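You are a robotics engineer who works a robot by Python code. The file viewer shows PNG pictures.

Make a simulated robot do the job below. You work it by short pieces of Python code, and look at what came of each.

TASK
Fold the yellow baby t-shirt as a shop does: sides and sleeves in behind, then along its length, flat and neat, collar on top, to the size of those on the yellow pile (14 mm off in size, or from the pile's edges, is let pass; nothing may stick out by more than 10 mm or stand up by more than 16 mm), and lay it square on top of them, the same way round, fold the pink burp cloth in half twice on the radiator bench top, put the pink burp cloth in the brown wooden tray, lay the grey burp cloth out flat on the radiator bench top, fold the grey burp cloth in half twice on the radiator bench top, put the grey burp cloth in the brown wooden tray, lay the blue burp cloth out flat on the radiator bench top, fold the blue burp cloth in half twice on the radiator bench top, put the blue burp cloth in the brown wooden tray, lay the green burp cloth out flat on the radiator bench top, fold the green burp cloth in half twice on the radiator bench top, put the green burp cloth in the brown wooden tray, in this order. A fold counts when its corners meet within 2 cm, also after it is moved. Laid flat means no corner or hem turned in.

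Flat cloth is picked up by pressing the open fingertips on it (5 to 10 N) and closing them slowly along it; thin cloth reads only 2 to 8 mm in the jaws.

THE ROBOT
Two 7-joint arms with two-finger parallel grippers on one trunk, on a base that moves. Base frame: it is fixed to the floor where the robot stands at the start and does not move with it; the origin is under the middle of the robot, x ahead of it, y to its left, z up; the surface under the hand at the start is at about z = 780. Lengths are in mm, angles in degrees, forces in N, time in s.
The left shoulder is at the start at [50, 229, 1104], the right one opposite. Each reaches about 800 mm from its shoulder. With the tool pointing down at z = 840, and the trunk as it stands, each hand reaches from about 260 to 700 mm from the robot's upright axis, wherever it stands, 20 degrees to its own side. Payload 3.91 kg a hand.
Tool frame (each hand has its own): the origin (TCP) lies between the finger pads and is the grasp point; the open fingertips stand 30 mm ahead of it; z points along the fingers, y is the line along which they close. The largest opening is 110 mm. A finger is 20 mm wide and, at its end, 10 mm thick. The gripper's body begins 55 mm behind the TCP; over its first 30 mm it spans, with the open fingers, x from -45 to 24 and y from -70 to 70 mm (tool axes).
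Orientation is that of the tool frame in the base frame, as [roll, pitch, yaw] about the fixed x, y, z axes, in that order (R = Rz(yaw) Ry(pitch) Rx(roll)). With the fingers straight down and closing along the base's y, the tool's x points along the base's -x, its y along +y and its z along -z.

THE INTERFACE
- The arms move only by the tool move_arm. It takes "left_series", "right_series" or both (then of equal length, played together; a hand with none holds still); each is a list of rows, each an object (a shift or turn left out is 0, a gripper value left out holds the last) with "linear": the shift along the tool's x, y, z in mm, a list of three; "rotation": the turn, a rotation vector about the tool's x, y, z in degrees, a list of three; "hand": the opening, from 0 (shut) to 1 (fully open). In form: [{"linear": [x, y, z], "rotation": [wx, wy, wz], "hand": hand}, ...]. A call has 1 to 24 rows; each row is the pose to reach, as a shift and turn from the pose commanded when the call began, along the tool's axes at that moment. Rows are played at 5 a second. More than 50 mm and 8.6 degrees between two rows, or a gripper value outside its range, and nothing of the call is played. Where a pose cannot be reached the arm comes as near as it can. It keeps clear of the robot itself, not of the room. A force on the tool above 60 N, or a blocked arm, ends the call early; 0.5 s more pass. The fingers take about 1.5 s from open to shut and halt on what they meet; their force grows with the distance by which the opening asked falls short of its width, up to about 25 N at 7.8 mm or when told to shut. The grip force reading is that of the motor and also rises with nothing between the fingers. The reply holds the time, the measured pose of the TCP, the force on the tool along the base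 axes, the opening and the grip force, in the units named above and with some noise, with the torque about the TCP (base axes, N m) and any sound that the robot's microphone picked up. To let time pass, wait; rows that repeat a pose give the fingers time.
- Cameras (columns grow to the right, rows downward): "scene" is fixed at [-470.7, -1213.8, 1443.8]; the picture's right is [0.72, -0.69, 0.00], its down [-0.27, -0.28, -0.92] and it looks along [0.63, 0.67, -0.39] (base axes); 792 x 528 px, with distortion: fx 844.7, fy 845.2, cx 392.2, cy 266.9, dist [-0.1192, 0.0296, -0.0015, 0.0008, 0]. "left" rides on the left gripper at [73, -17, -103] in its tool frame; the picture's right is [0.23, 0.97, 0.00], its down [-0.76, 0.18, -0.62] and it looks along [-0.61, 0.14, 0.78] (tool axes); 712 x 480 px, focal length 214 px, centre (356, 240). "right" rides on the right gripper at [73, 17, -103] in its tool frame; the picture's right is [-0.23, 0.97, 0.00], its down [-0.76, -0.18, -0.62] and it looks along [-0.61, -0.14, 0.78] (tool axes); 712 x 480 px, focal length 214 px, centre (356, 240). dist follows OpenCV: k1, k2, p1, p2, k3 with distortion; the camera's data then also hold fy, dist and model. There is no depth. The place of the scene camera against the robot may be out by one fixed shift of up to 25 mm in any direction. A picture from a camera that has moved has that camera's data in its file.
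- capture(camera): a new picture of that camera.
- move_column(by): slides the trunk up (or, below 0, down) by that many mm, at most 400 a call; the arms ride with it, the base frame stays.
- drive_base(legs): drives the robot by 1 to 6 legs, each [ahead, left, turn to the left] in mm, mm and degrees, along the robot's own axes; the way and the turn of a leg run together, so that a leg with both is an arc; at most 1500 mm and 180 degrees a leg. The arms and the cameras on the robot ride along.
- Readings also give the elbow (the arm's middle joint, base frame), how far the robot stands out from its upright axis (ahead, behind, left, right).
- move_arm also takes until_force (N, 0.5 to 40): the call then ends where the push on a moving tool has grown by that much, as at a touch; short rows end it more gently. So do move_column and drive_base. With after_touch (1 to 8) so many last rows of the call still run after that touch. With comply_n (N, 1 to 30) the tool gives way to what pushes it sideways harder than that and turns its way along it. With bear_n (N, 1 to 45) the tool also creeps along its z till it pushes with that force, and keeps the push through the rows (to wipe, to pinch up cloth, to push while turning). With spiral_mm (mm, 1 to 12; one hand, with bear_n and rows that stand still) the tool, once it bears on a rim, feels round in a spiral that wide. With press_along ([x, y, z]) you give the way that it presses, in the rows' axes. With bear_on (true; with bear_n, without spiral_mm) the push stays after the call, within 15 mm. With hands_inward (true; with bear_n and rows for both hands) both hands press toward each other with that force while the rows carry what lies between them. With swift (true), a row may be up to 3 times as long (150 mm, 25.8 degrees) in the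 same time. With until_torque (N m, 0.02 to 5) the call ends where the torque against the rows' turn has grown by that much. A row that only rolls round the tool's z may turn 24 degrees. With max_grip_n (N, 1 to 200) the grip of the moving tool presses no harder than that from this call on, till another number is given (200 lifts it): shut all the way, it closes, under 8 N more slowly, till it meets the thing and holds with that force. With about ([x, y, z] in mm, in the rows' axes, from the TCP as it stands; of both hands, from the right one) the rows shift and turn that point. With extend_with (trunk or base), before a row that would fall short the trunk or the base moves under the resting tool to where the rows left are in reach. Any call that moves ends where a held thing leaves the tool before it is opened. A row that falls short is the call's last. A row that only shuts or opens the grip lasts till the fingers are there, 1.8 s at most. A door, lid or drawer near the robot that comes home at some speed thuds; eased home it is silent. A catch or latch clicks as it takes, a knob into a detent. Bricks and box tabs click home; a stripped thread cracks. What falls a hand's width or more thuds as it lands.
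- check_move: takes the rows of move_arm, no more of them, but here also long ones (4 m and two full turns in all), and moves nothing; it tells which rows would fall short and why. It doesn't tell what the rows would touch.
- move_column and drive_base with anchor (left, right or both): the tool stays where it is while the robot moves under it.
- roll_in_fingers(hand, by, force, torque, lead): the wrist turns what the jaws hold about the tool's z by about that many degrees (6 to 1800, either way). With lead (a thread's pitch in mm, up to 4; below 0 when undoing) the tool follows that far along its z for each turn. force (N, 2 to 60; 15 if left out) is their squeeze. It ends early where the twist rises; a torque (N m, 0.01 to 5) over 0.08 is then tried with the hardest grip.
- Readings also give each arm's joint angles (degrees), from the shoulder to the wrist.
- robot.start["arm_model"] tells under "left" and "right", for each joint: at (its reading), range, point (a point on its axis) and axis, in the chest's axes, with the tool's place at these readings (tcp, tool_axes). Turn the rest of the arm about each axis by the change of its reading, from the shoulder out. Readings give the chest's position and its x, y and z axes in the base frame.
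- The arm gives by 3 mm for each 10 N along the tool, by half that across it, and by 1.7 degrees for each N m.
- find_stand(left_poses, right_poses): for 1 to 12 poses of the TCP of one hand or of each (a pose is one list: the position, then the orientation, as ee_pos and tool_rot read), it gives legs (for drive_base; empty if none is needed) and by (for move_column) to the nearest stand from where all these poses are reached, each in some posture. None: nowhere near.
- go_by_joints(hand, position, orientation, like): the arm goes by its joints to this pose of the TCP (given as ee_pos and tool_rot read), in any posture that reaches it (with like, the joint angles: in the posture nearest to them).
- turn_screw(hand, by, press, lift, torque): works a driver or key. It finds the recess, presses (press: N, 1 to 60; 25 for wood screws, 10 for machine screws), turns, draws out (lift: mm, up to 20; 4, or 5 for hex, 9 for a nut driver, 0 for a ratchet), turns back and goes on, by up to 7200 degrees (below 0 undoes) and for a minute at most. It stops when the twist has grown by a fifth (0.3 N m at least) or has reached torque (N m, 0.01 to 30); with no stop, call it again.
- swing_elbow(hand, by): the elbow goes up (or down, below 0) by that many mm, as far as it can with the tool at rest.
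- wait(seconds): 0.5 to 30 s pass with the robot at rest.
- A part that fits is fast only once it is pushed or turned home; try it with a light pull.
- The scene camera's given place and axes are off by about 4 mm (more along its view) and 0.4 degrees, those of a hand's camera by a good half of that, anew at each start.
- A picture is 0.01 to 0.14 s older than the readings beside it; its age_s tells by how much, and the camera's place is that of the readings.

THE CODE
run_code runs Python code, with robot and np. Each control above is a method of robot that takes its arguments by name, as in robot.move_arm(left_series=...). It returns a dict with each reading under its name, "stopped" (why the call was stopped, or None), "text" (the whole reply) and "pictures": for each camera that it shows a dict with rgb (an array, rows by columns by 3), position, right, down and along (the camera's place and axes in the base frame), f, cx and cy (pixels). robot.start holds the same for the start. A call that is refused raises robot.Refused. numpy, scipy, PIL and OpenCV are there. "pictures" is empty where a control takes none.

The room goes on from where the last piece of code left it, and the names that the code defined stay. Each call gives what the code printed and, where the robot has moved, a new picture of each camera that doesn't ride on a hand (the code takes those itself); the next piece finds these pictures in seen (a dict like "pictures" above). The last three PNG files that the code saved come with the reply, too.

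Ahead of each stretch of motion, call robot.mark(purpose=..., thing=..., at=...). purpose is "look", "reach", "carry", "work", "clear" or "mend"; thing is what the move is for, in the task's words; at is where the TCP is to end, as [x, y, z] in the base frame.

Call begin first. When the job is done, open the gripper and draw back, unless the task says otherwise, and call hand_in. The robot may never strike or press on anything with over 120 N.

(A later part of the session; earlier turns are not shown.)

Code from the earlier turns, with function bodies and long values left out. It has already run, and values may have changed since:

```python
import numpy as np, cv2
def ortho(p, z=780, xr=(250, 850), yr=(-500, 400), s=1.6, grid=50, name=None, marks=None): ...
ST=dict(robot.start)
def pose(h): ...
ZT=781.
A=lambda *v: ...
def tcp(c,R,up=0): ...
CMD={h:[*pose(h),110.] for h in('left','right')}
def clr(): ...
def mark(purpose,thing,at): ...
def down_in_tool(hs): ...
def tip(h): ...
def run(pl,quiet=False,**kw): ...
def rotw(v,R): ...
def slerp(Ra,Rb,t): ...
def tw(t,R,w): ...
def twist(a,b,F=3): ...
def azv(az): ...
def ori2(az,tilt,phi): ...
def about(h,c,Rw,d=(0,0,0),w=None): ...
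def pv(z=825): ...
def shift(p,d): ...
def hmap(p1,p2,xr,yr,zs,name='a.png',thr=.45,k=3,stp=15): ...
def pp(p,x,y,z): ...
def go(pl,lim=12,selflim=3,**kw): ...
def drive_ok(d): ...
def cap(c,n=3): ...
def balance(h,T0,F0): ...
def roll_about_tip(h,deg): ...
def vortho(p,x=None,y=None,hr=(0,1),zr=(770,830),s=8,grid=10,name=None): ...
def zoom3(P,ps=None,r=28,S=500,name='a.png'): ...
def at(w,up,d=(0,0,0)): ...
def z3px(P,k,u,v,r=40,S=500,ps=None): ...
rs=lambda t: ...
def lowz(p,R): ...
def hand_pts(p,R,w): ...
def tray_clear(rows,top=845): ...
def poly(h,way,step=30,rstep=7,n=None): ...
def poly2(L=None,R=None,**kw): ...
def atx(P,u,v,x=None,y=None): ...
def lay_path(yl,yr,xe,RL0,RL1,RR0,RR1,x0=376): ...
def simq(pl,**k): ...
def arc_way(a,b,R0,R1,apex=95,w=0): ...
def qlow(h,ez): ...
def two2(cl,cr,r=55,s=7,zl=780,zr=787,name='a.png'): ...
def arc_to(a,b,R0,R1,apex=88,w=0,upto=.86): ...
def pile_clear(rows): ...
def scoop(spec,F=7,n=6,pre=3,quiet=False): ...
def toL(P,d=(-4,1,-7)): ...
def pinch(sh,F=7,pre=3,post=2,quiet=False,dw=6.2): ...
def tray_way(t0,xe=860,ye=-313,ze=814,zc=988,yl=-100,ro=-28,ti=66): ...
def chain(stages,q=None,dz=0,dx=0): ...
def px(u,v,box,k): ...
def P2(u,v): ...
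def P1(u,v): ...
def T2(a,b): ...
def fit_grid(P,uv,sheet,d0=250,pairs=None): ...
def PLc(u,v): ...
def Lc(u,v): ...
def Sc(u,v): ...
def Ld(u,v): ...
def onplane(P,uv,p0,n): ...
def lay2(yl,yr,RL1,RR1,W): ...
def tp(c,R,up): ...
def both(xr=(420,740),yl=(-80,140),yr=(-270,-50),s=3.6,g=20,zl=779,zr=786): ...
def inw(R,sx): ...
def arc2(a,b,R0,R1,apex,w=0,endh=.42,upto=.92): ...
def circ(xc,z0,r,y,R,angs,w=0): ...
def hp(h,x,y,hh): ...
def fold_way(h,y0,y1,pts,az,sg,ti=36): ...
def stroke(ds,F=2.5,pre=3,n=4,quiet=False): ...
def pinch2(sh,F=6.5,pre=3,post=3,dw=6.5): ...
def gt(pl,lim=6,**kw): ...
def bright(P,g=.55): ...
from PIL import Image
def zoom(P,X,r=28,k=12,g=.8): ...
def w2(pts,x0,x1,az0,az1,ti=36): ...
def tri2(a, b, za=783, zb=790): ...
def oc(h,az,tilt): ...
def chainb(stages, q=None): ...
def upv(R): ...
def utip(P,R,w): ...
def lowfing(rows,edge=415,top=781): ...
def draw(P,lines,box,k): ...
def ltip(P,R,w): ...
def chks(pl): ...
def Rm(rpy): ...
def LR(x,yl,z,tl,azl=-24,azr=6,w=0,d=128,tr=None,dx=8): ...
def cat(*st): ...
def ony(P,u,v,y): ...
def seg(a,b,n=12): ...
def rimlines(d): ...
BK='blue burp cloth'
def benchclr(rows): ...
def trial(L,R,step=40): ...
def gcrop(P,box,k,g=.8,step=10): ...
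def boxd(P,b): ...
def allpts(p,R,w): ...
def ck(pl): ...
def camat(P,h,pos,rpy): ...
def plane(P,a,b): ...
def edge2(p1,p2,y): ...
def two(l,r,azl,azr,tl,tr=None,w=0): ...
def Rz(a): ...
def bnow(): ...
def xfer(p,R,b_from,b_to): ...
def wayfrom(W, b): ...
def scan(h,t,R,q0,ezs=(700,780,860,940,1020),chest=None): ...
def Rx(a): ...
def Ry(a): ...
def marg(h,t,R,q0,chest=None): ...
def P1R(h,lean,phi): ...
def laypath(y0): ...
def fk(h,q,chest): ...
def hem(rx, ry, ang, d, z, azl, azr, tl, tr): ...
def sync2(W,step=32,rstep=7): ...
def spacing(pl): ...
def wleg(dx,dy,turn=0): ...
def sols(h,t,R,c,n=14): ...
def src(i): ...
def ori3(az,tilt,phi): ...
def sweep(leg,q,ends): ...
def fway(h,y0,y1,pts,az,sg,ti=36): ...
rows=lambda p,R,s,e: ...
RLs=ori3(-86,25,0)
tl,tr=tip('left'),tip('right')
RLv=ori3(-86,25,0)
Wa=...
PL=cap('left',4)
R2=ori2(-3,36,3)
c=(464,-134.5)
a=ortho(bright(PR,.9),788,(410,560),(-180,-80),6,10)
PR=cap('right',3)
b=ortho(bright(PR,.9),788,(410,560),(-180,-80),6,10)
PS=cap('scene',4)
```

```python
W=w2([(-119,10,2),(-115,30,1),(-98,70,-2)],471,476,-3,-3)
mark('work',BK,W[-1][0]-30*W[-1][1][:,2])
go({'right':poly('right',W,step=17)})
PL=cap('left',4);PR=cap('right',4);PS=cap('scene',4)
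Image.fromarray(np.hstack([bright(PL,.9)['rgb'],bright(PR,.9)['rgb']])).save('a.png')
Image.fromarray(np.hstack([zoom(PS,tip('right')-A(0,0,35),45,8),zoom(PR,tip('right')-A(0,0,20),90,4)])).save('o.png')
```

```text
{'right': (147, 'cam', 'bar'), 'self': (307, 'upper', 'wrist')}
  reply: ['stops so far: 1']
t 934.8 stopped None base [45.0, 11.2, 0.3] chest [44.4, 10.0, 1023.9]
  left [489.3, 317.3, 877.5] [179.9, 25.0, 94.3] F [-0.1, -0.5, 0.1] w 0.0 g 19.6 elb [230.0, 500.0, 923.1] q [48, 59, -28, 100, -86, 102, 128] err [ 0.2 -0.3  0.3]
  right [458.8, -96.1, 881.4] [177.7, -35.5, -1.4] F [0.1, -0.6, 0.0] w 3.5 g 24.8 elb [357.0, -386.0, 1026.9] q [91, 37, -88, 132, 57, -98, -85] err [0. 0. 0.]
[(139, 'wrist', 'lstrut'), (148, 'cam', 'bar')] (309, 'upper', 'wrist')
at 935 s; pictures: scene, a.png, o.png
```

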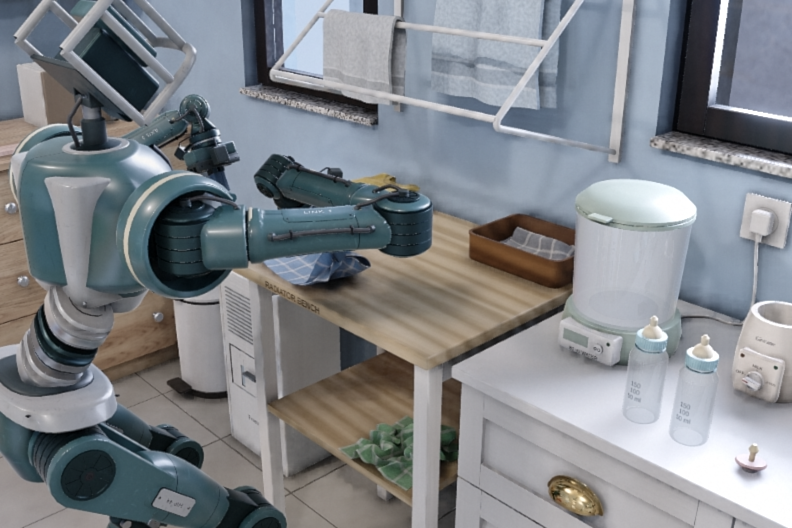

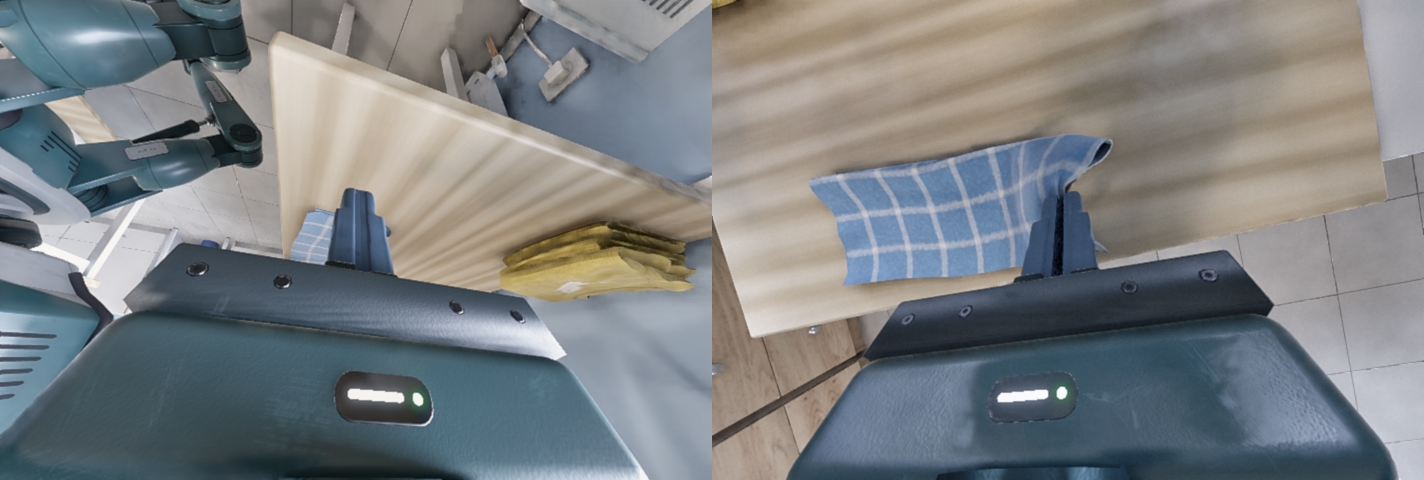

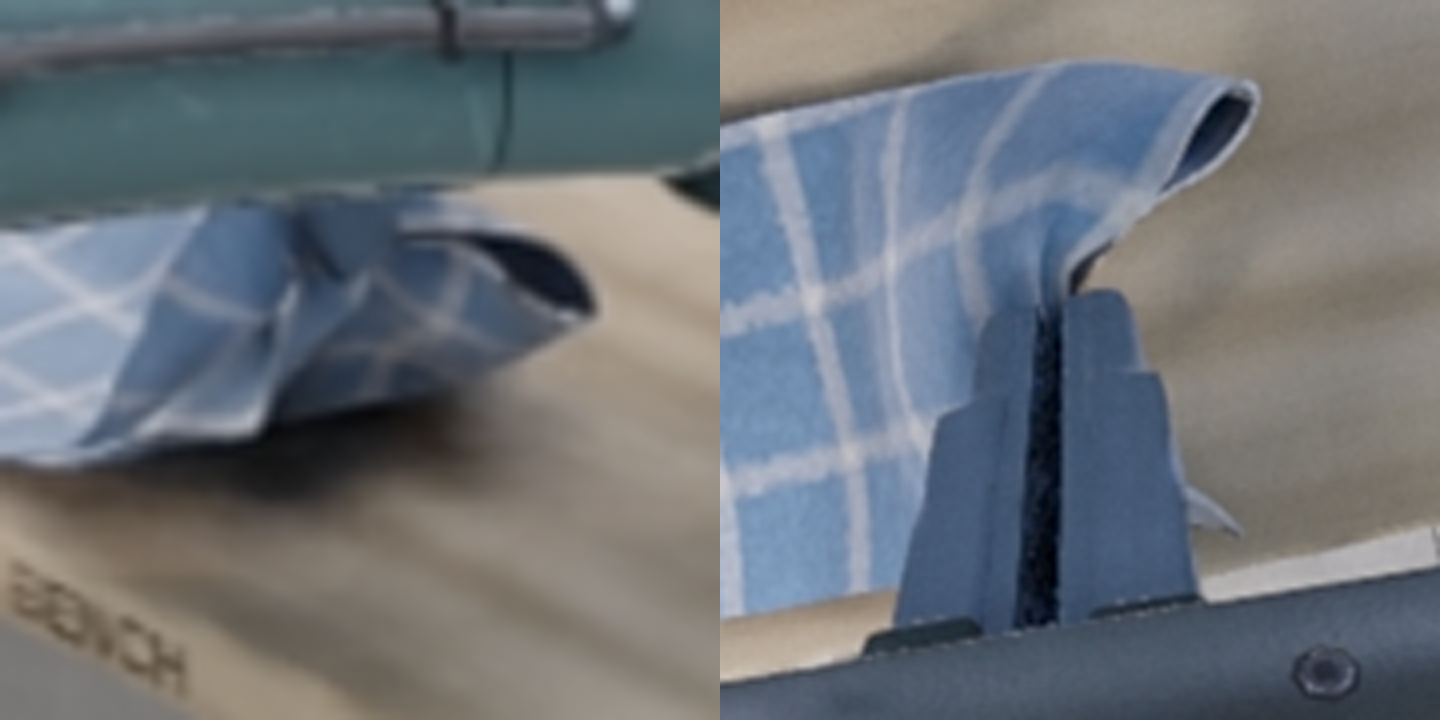

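```python
pts=[(-60,102,-6),(-10,120,-10),(48,112,-14),(98,84,-18),(130,48,-20),(146,22,-20)]
W=w2(pts,481,510,-2,2)
pl=poly2(L=[(A(490,305,850),ori3(-86,20,0),90)],R=W,step=22)
mark('work',BK,W[-1][0]-30*W[-1][1][:,2]);go(pl,selflim=15)
PL=cap('left',4);PR=cap('right',4);PS=cap('scene',4)
Image.fromarray(np.hstack([gcrop(PL,(280,170,440,280),5,.9),gcrop(PR,(240,90,480,290),2.75,.9,20)])).save('a.png')
both((410,620),(40,220),(0,220),4,10,781,790);print(PL['position'],PR['position'])
```

```text
{'left': (121, 'wrist', 'lstrut'), 'right': (104, 'cam', 'bar'), 'self': (50, 'fing', 'body')}
  reply: ['stops so far: 1']
t 938.1 stopped None base [45.0, 11.2, 0.3] chest [44.6, 10.1, 1023.2]
  left [489.5, 315.0, 878.1] [-179.9, 20.3, 94.2] F [0.0, -0.3, 0.3] w 89.8 g 0.0 elb [236.8, 499.9, 934.9] q [53, 59, -35, 101, -88, 102, 130] err [ 0.2 -0.2 -0.1]
  right [491.7, 154.3, 834.1] [155.7, -33.5, 15.8] F [0.3, -0.7, 0.7] w 3.2 g 24.7 elb [376.9, -89.0, 1047.0] q [96, -21, -104, 74, 64, -96, -92] err [-0.4  0.6 -0.7]
[(122, 'wrist', 'lstrut'), (150, 'elbow', 'bar')] (49, 'fing', 'body')
[465.93375 416.68575 951.519  ] [489.37076 179.09464 958.8796 ]
at 938 s; pictures: scene, a.png, o.png
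```

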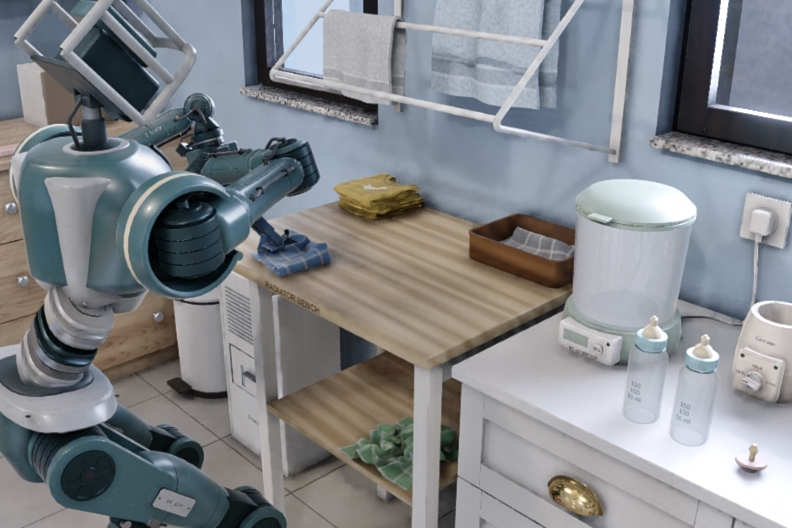

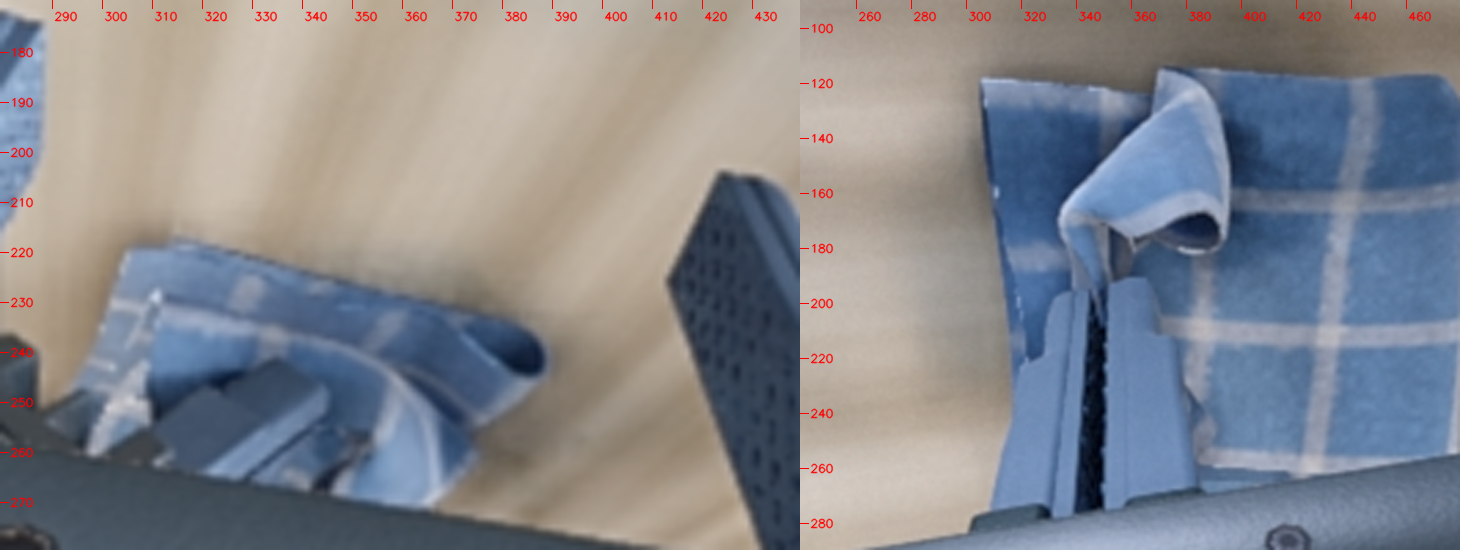

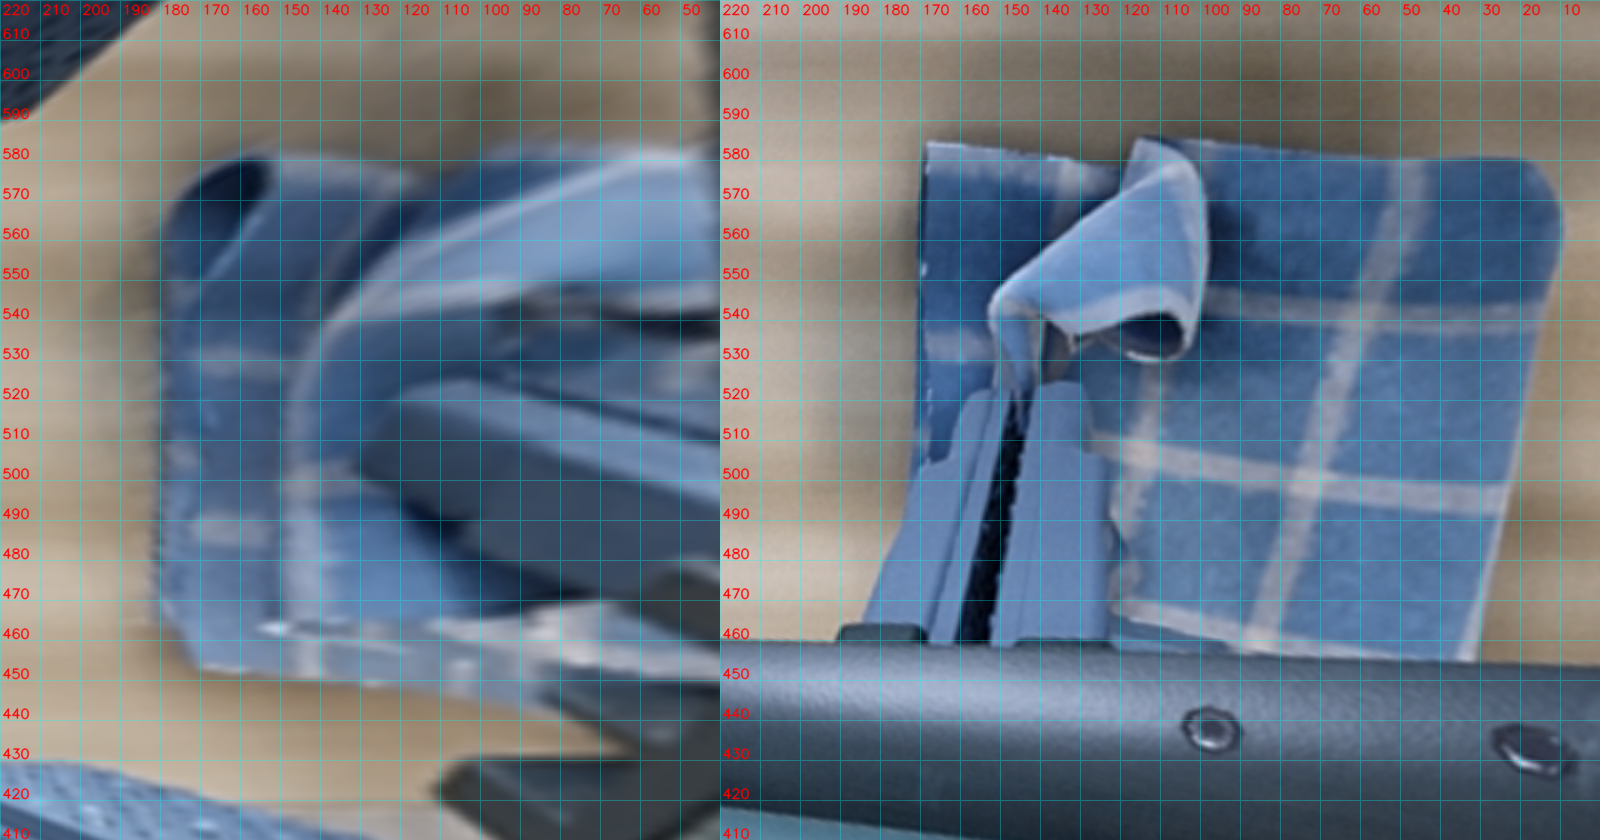

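```python
R=ori2(2,36,-21);t0=hp('right',510,145,11)
rows=poly('right',[(t0,R,0)],step=6);p=rows[-1][0];yv=R[:,1]*np.sign(R[1,1])
rows+=[(p,R,0),(p+5*yv+A(0,0,4),R,13),(p+11*yv+A(0,0,8),R,26),(p+16*yv+A(0,0,10),R,38)]
sv=list(CMD['right']);CMD['right']=list(rows[-1]);t=tip('right')
rows+=poly('right',[(t+A(0,12,1),ori2(2,35,-19),38),(t+A(0,26,5),ori2(2,35,-16),38),(A(512,176,845),ori2(3,34,-6),50)],step=12);CMD['right']=sv
pl={'right':rows,'left':poly('left',[(A(490,325,850),CMD['left'][1],90)],n=len(rows))}
mark('clear',BK,rows[-1][0]);go(pl,selflim=15)
PL=cap('left',4);PR=cap('right',4);PS=cap('scene',4)
Image.fromarray(np.hstack([gcrop(PL,(280,170,440,280),5,.9),gcrop(PR,(240,90,480,290),2.75,.9,20)])).save('a.png')
both((410,620),(40,220),(0,220),4,10,781,792);print(PL['position'],PR['position'])
Image.fromarray(zoom(PS,(510,100,790),50,10)).save('s.png')
```

```text
sim 12 rows {'right': (132, 'cam', 'bar', 11), 'righterr': np.float64(7.2), 'left': (123, 'wrist', 'lstrut', 0), 'lefterr': 0, 'self': (38, 'fing', 'body', 8)}
check: right hand would fall short: row 8, 9 (row 8: joint 2 at its end (1 is at the shoulder); short by 12.0 mm and 2.0 degrees; another posture of the arm reaches the last pose; with extend_with the robot looks for a place from which the rows are in reach)

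Traceback (most recent call last):
  File "code437", line 8, in <module>
    mark('clear',BK,rows[-1][0]);go(pl,selflim=15)
                                 ~~^^^^^^^^^^^^^^^
  File "code57", line 8, in go
    if bad: print(t);raise RuntimeError('not run: %s'%bad)
                     ^^^^^^^^^^^^^^^^^^^^^^^^^^^^^^^^^^^^^
RuntimeError: not run: ['reach']
at 938 s; pictures: scene
```

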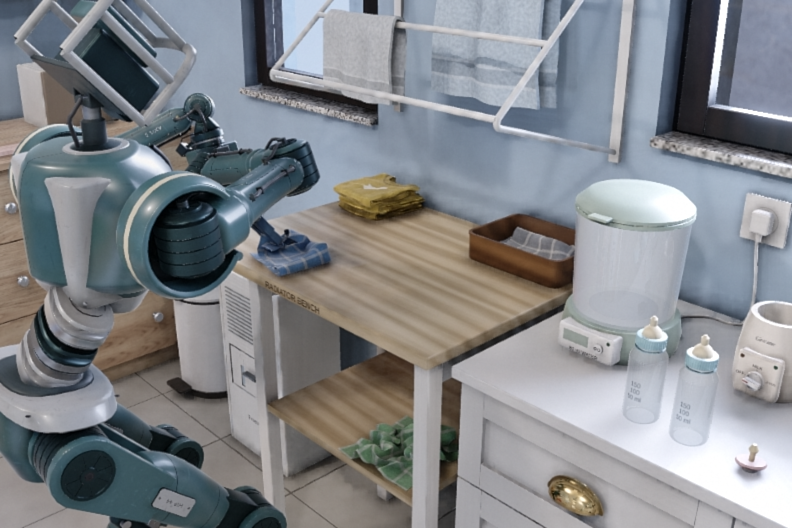

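```python
def rf(y,h,ro,w,x=510,az=2):   # h,y of the trailing (right) finger's inner face
    R=ori2(az,36,ro);yv=R[:,1]*np.sign(R[1,1]);return (hp('right',x,y,h)+yv*w/2,R,w)
way=[rf(145,11,-20,0),rf(145,11,-20,0),rf(144,12,-18,13),rf(144,13,-15,26),rf(148,13,-12,34),rf(160,12,-8,34),rf(172,14,-5,34)]
rows=poly('right',way[:1],step=6)+[(t-30*R[:,2],R,w) for t,R,w in way[1:]]
sv=list(CMD['right']);CMD['right']=list(rows[-1]);t=tip('right')
rows+=poly('right',[(t+A(0,2,16),ori2(3,35,-3),36),(A(512,160,850),ori2(4,34,0),50)],step=14);CMD['right']=sv
pl={'right':rows,'left':poly('left',[(A(490,325,850),CMD['left'][1],90)],n=len(rows))}
mark('clear',BK,rows[-1][0]);go(pl,selflim=15)
PL=cap('left',4);PR=cap('right',4);PS=cap('scene',4)
Image.fromarray(np.hstack([gcrop(PL,(280,170,440,280),5,.9),gcrop(PR,(240,90,480,290),2.75,.9,20)])).save('a.png')
both((410,620),(40,220),(0,220),4,10,781,792);print(PL['position'],PR['position'])
Image.fromarray(zoom(PS,(510,100,790),50,10)).save('s.png')
```

```text
{'right': (128, 'cam', 'bar'), 'left': (122, 'wrist', 'lstrut'), 'self': (41, 'fing', 'body')}
  reply: ['stops so far: 1']
t 941.1 stopped None base [45.0, 11.2, 0.3] chest [44.3, 10.3, 1020.2]
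  left [489.5, 335.1, 878.0] [179.7, 20.0, 94.1] F [0.1, -0.5, 0.1] w 89.8 g 0.0 elb [229.0, 506.2, 938.1] q [53, 61, -34, 100, -87, 103, 126] err [ 0.2 -0.1 -0.2]
  right [495.0, 158.7, 874.3] [179.7, -34.0, 4.2] F [0.2, -0.6, 0.0] w 50.2 g 0.1 elb [395.0, -146.8, 1058.9] q [98, -9, -95, 86, 64, -86, -86] err [-0.3 -0.1 -0.6]
[(137, 'wrist', 'lstrut'), (128, 'elbow', 'bar')] (75, 'body', 'body')
[465.5215  436.5745  951.91575] [ 499.16848  140.14172 1000.15028]
at 941 s; pictures: scene, a.png, o.png, s.png
```

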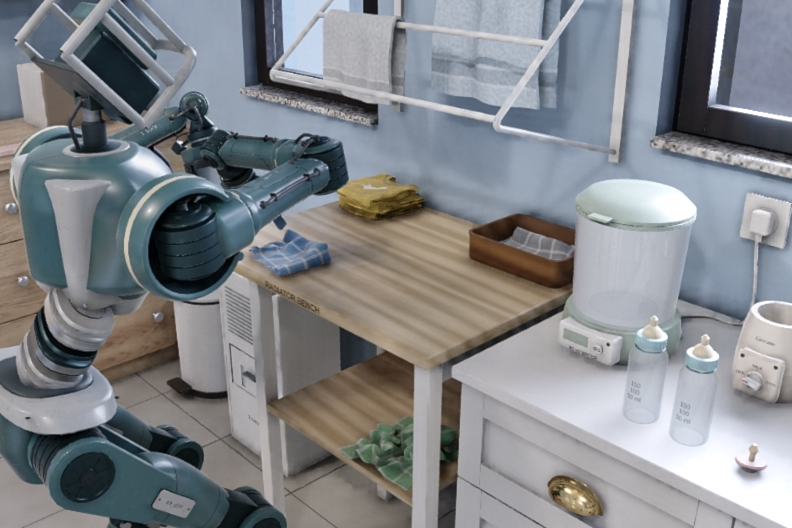

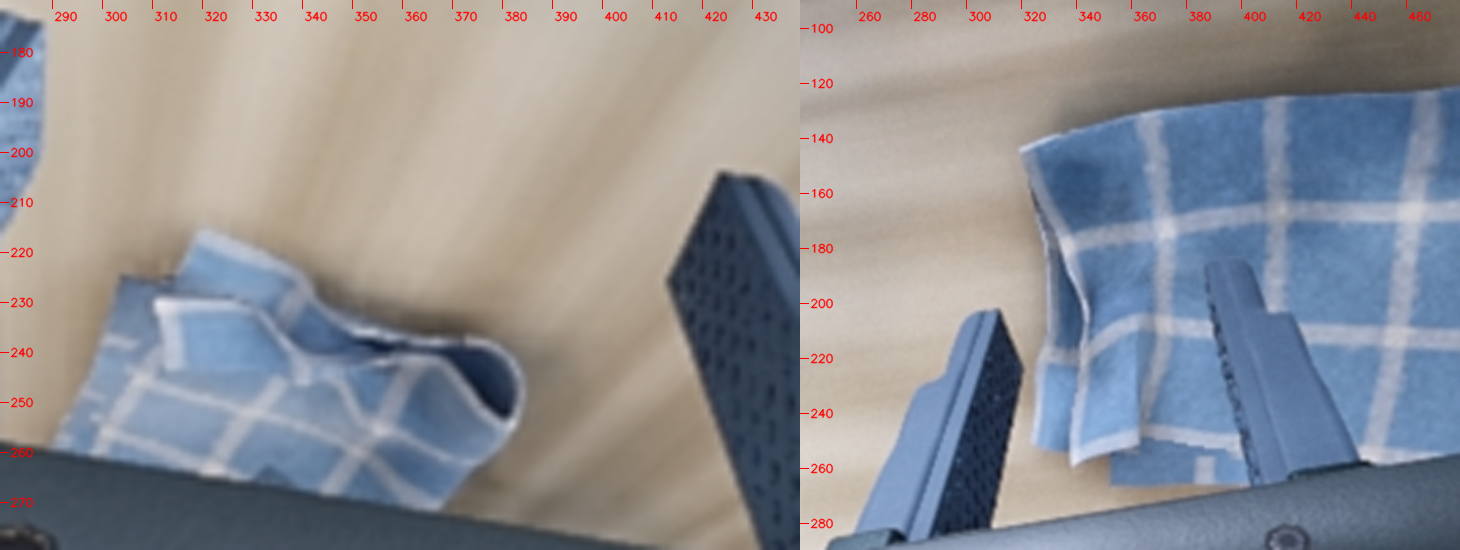

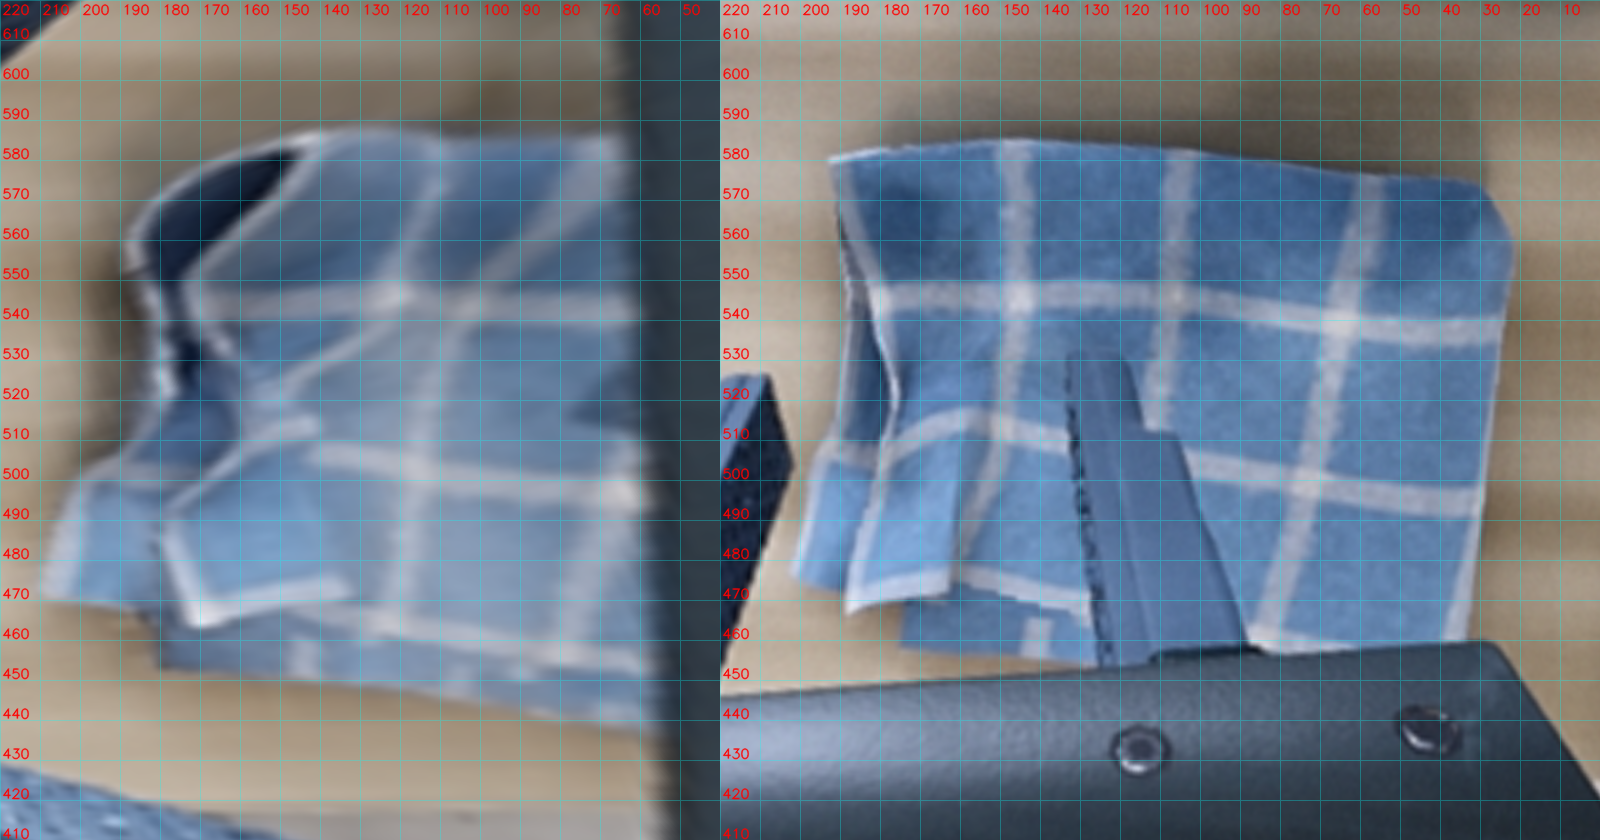

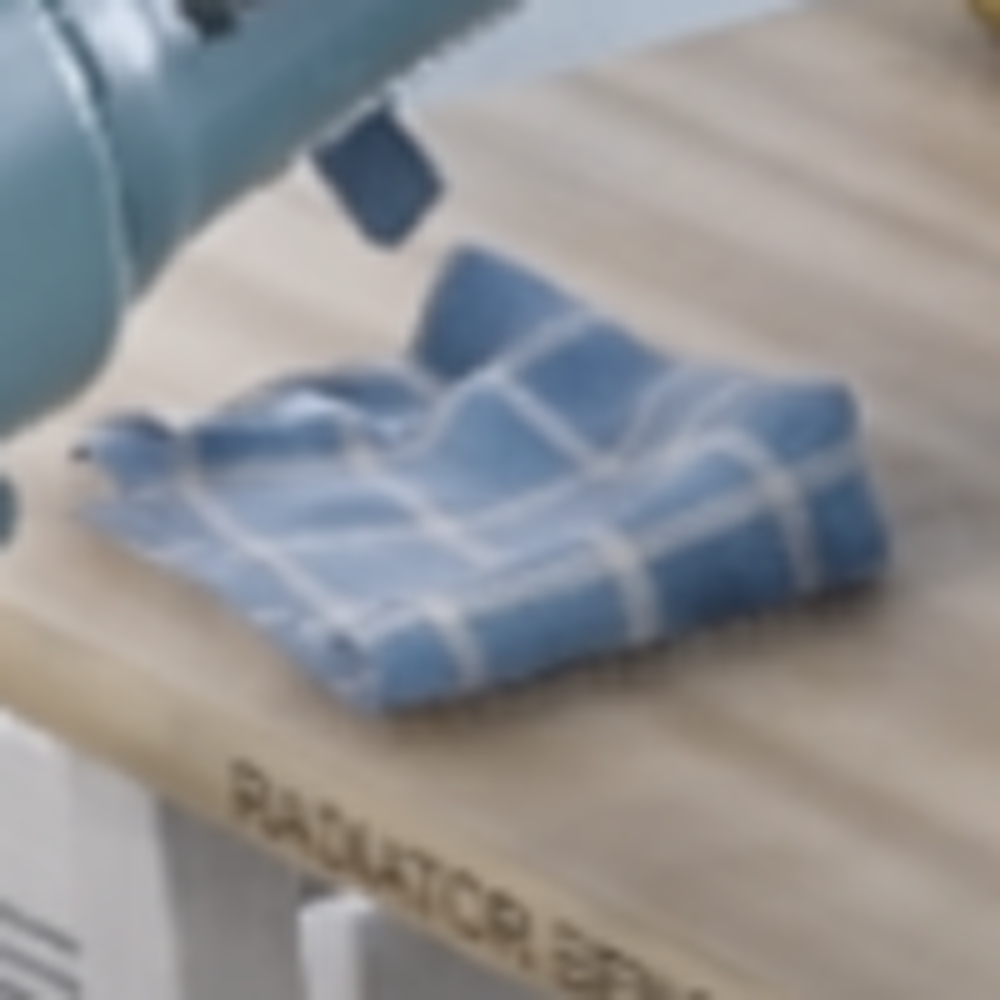

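```python
RRa=ori3(80,28,0);RLc=ori3(-88,24,0);cR=(512,86)
W=dict(L=[(A(486,290,848),slerp(CMD['left'][1],RLc,.5),50),(A(480,200,835),RLc,0),(tp((477,146),RLc,28),RLc,0)],
       R=[(A(512,110,852),slerp(CMD['right'][1],RRa,.55),25),(tp((512,88),RRa,42),RRa,0),(tp(cR,RRa,20),RRa,0)])
pl=sync2(W,step=30);mark('mend',BK,tcp(cR,RRa,12));go(pl,selflim=15,quiet=True)
p,R,w=CMD['right'];run({'right':[(p,R,w)]*5},bear_n=3.5,press_along=down_in_tool(['right']),bear_on=True,quiet=True)
print('right contact',round(pose('right')[0][2]-tcp((0,0),RRa)[2]+ZT,1),ST['right_ft_force'])
PL=cap('left',4);PR=cap('right',4)
Image.fromarray(np.hstack([gcrop(PL,(260,60,540,290),2.8,.9,20),gcrop(PR,(190,60,470,290),2.8,.9,20)])).save('a.png')
both((410,620),(40,240),(0,220),4,10,781,792);print(PL['position'],PR['position'])
```

```text
{'left': (90, 'wrist', 'lstrut'), 'right': (72, 'wrist', 'bar'), 'self': (21, 'fing', 'fing')}
  reply: ['stops so far: 1']
  reply: ['stops so far: 1']
right contact 791.3 [-0.2, -0.3, -0.5]
[457.16975 257.29775 906.694  ] [471.61    -27.17436 878.88308]
at 947 s; pictures: scene, a.png, o.png
```

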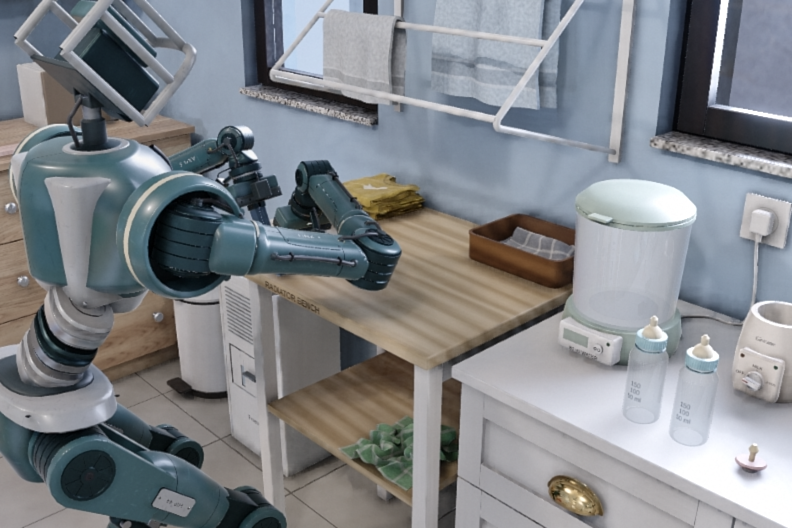

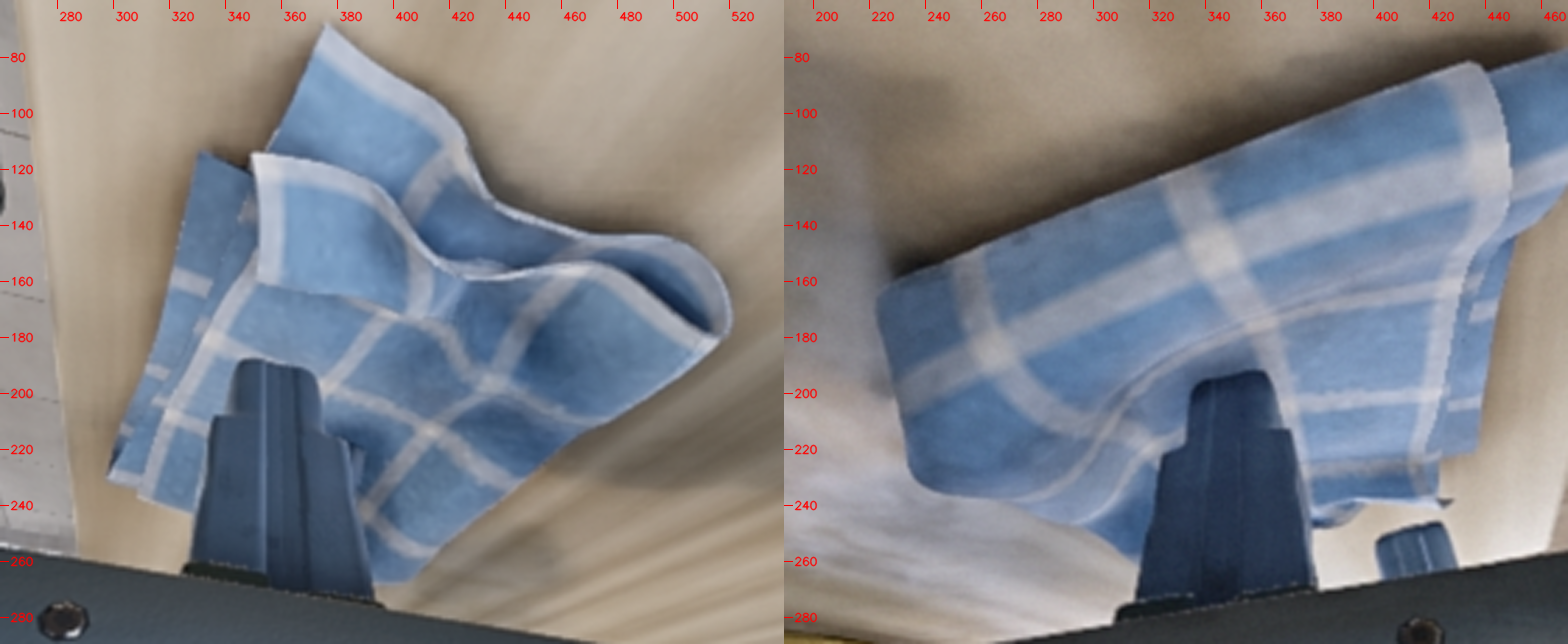

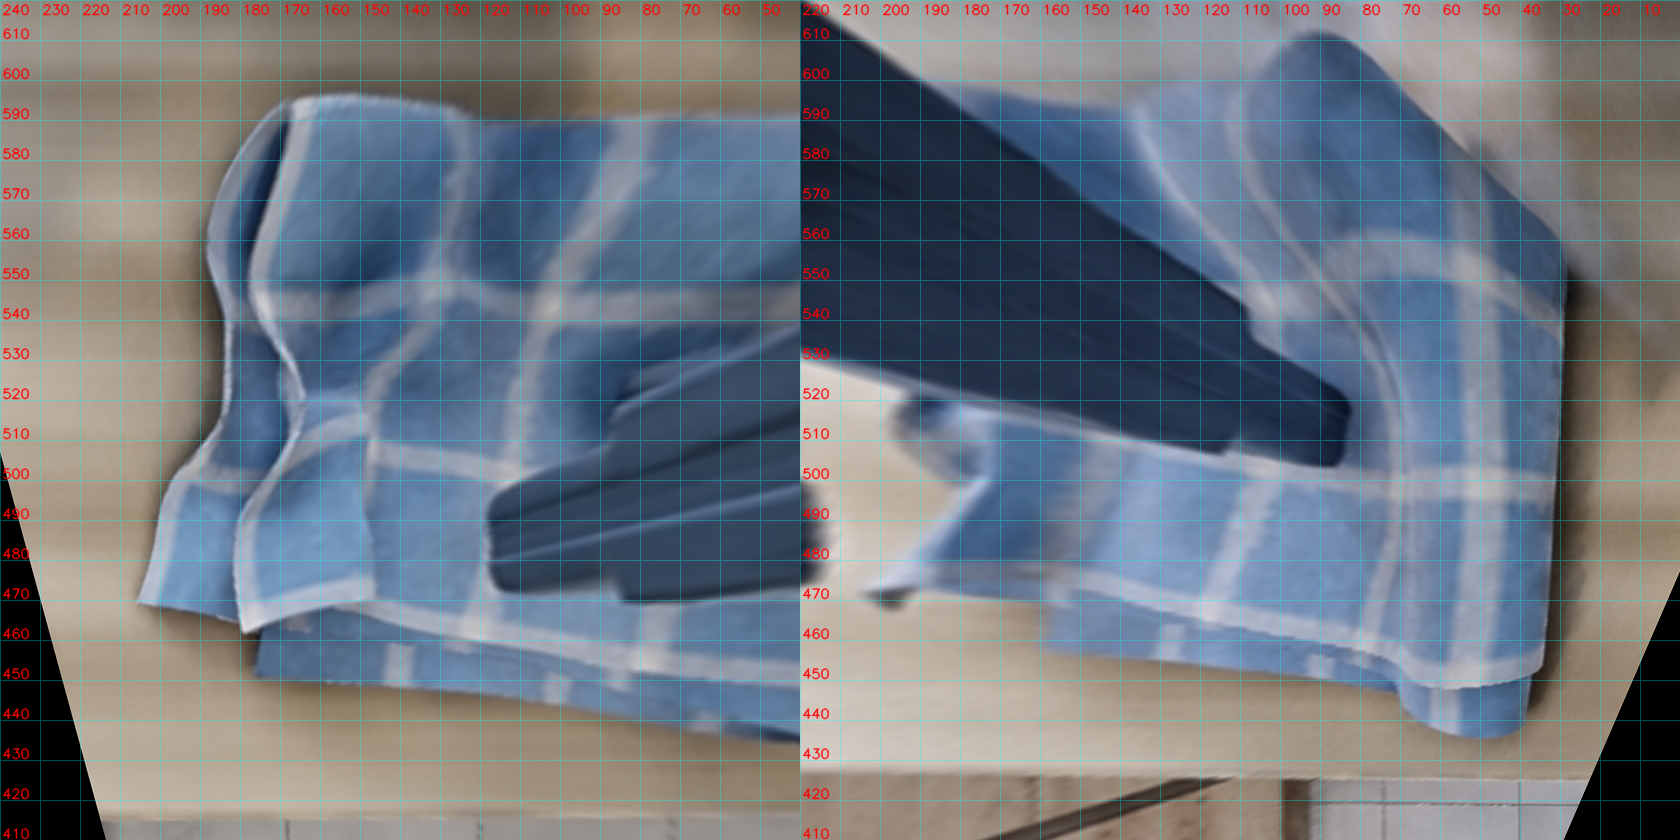

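```python
mark('mend',BK,tcp((478,195),RLc,-2))
way=[(tp((478,145),RLc,12),RLc,0),(tp((478,148),RLc,4),RLc,0),(tp((478,172),RLc,2.5),RLc,0),(tp((478,194),RLc,0),RLc,0)]
go({'left':poly('left',way,step=10)},selflim=15,quiet=True);print(ST['left_ft_force'],ST['right_ft_force'])
p,R,w=CMD['left'];run({'left':[(p,R,w)]*4},bear_n=4,press_along=down_in_tool(['left']),quiet=True)
for h in CMD: print(h,round(pose(h)[0][2]-tcp((0,0),CMD[h][1])[2]+ZT,1),ST[h+'_ft_force'])
PL=cap('left',4);PR=cap('right',4)
Image.fromarray(np.hstack([gcrop(PL,(260,100,540,290),2.8,.9,20),gcrop(PR,(190,100,470,290),2.8,.9,20)])).save('a.png')
both((410,620),(40,240),(0,220),4,10,779,792)
```

```text
{'left': (110, 'wrist', 'lstrut'), 'self': (19, 'fing', 'fing')}
  reply: ['stops so far: 1']
[0.2, -0.3, 0.4] [-0.5, -0.2, 3.3]
  reply: ['stops so far: 1']
left 777.1 [-0.2, 0.3, 6.2]
right 786.6 [-0.2, -0.1, 2.6]
at 950 s; pictures: scene, a.png, o.png
```

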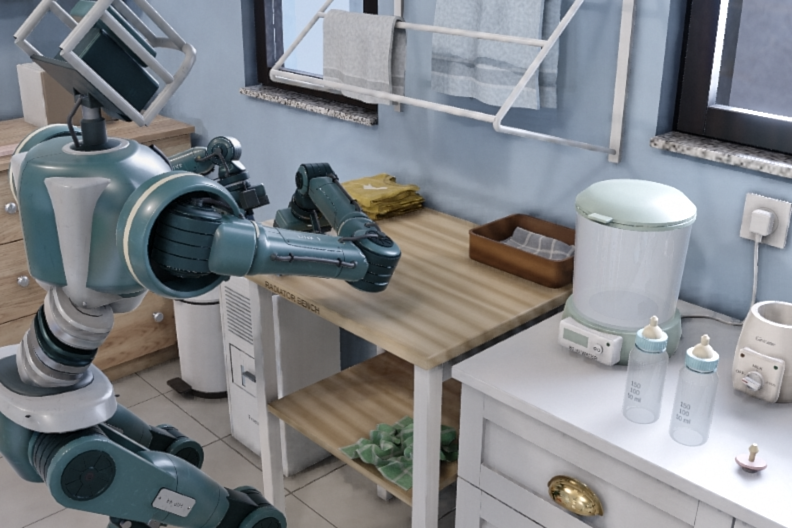

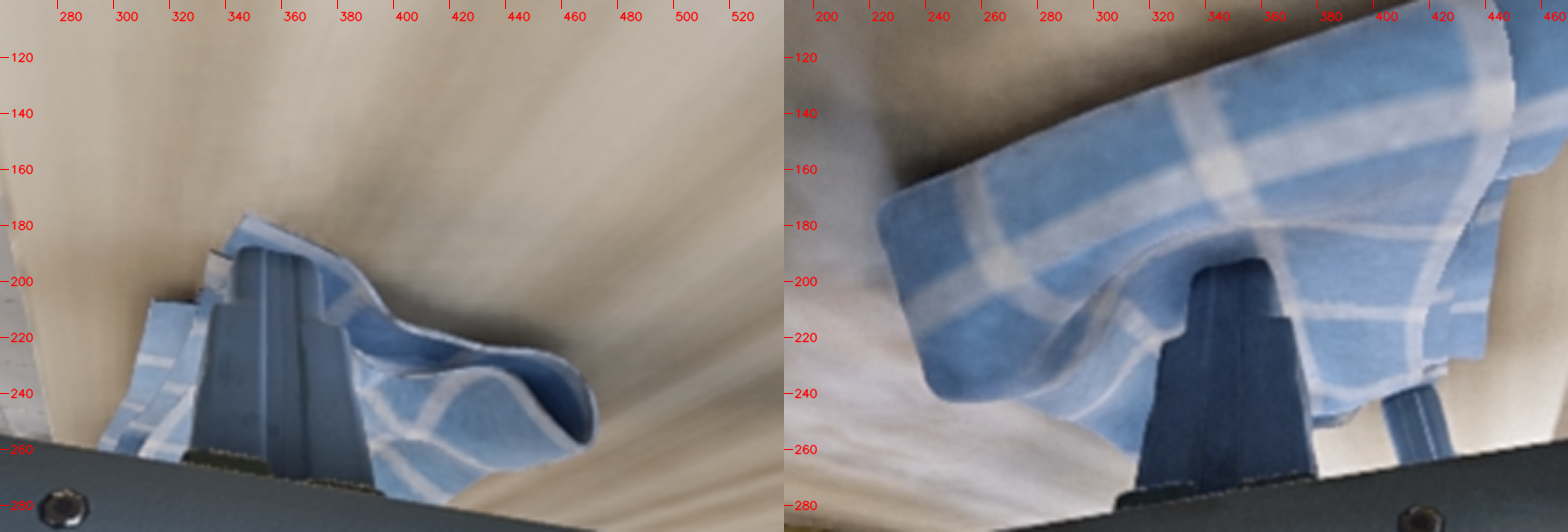

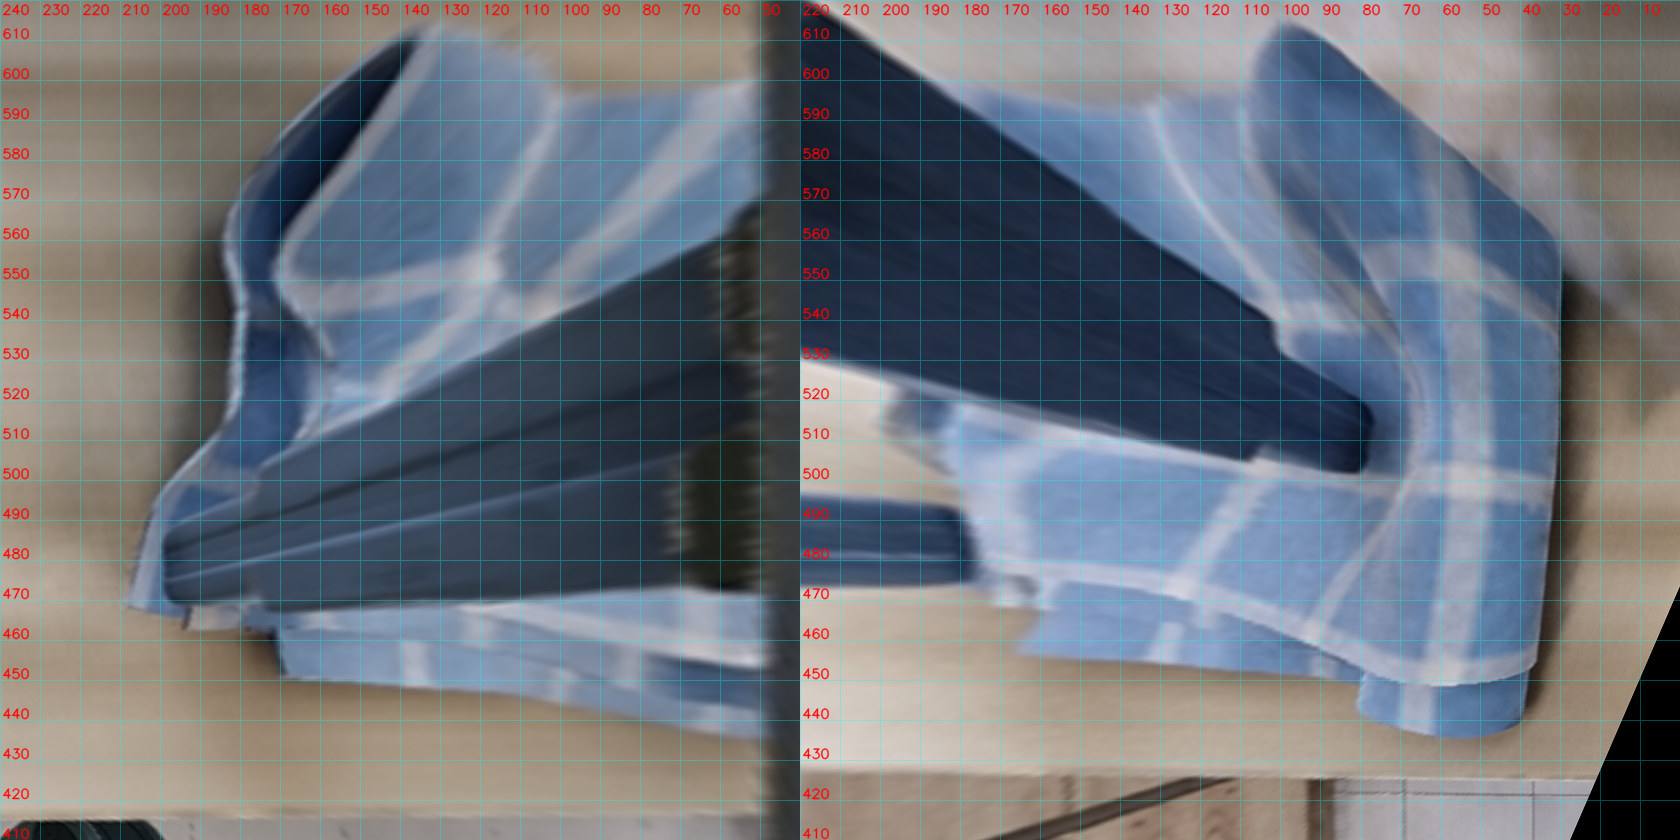

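```python
mark('mend',BK,CMD['left'][0]+A(-10,-24,0))
stroke({'left':(-10,-24,0)},F=3.5,pre=1,n=6,quiet=True)
for h in CMD: print(h,round(pose(h)[0][2]-tcp((0,0),CMD[h][1])[2]+ZT,1),ST[h+'_ft_force'])
PL=cap('left',4);PR=cap('right',4)
Image.fromarray(np.hstack([gcrop(PL,(260,100,540,290),2.8,.9,20),gcrop(PR,(190,100,470,290),2.8,.9,20)])).save('a.png')
both((410,620),(40,240),(0,220),4,10,779,792)
```

```text
reply: ['stops so far: 1']
left contact z 777.8
left 777.8 [0.1, 0.8, 3.5]
right 786.5 [-0.3, -0.4, 3.3]
at 952 s; pictures: scene, a.png, o.png
```

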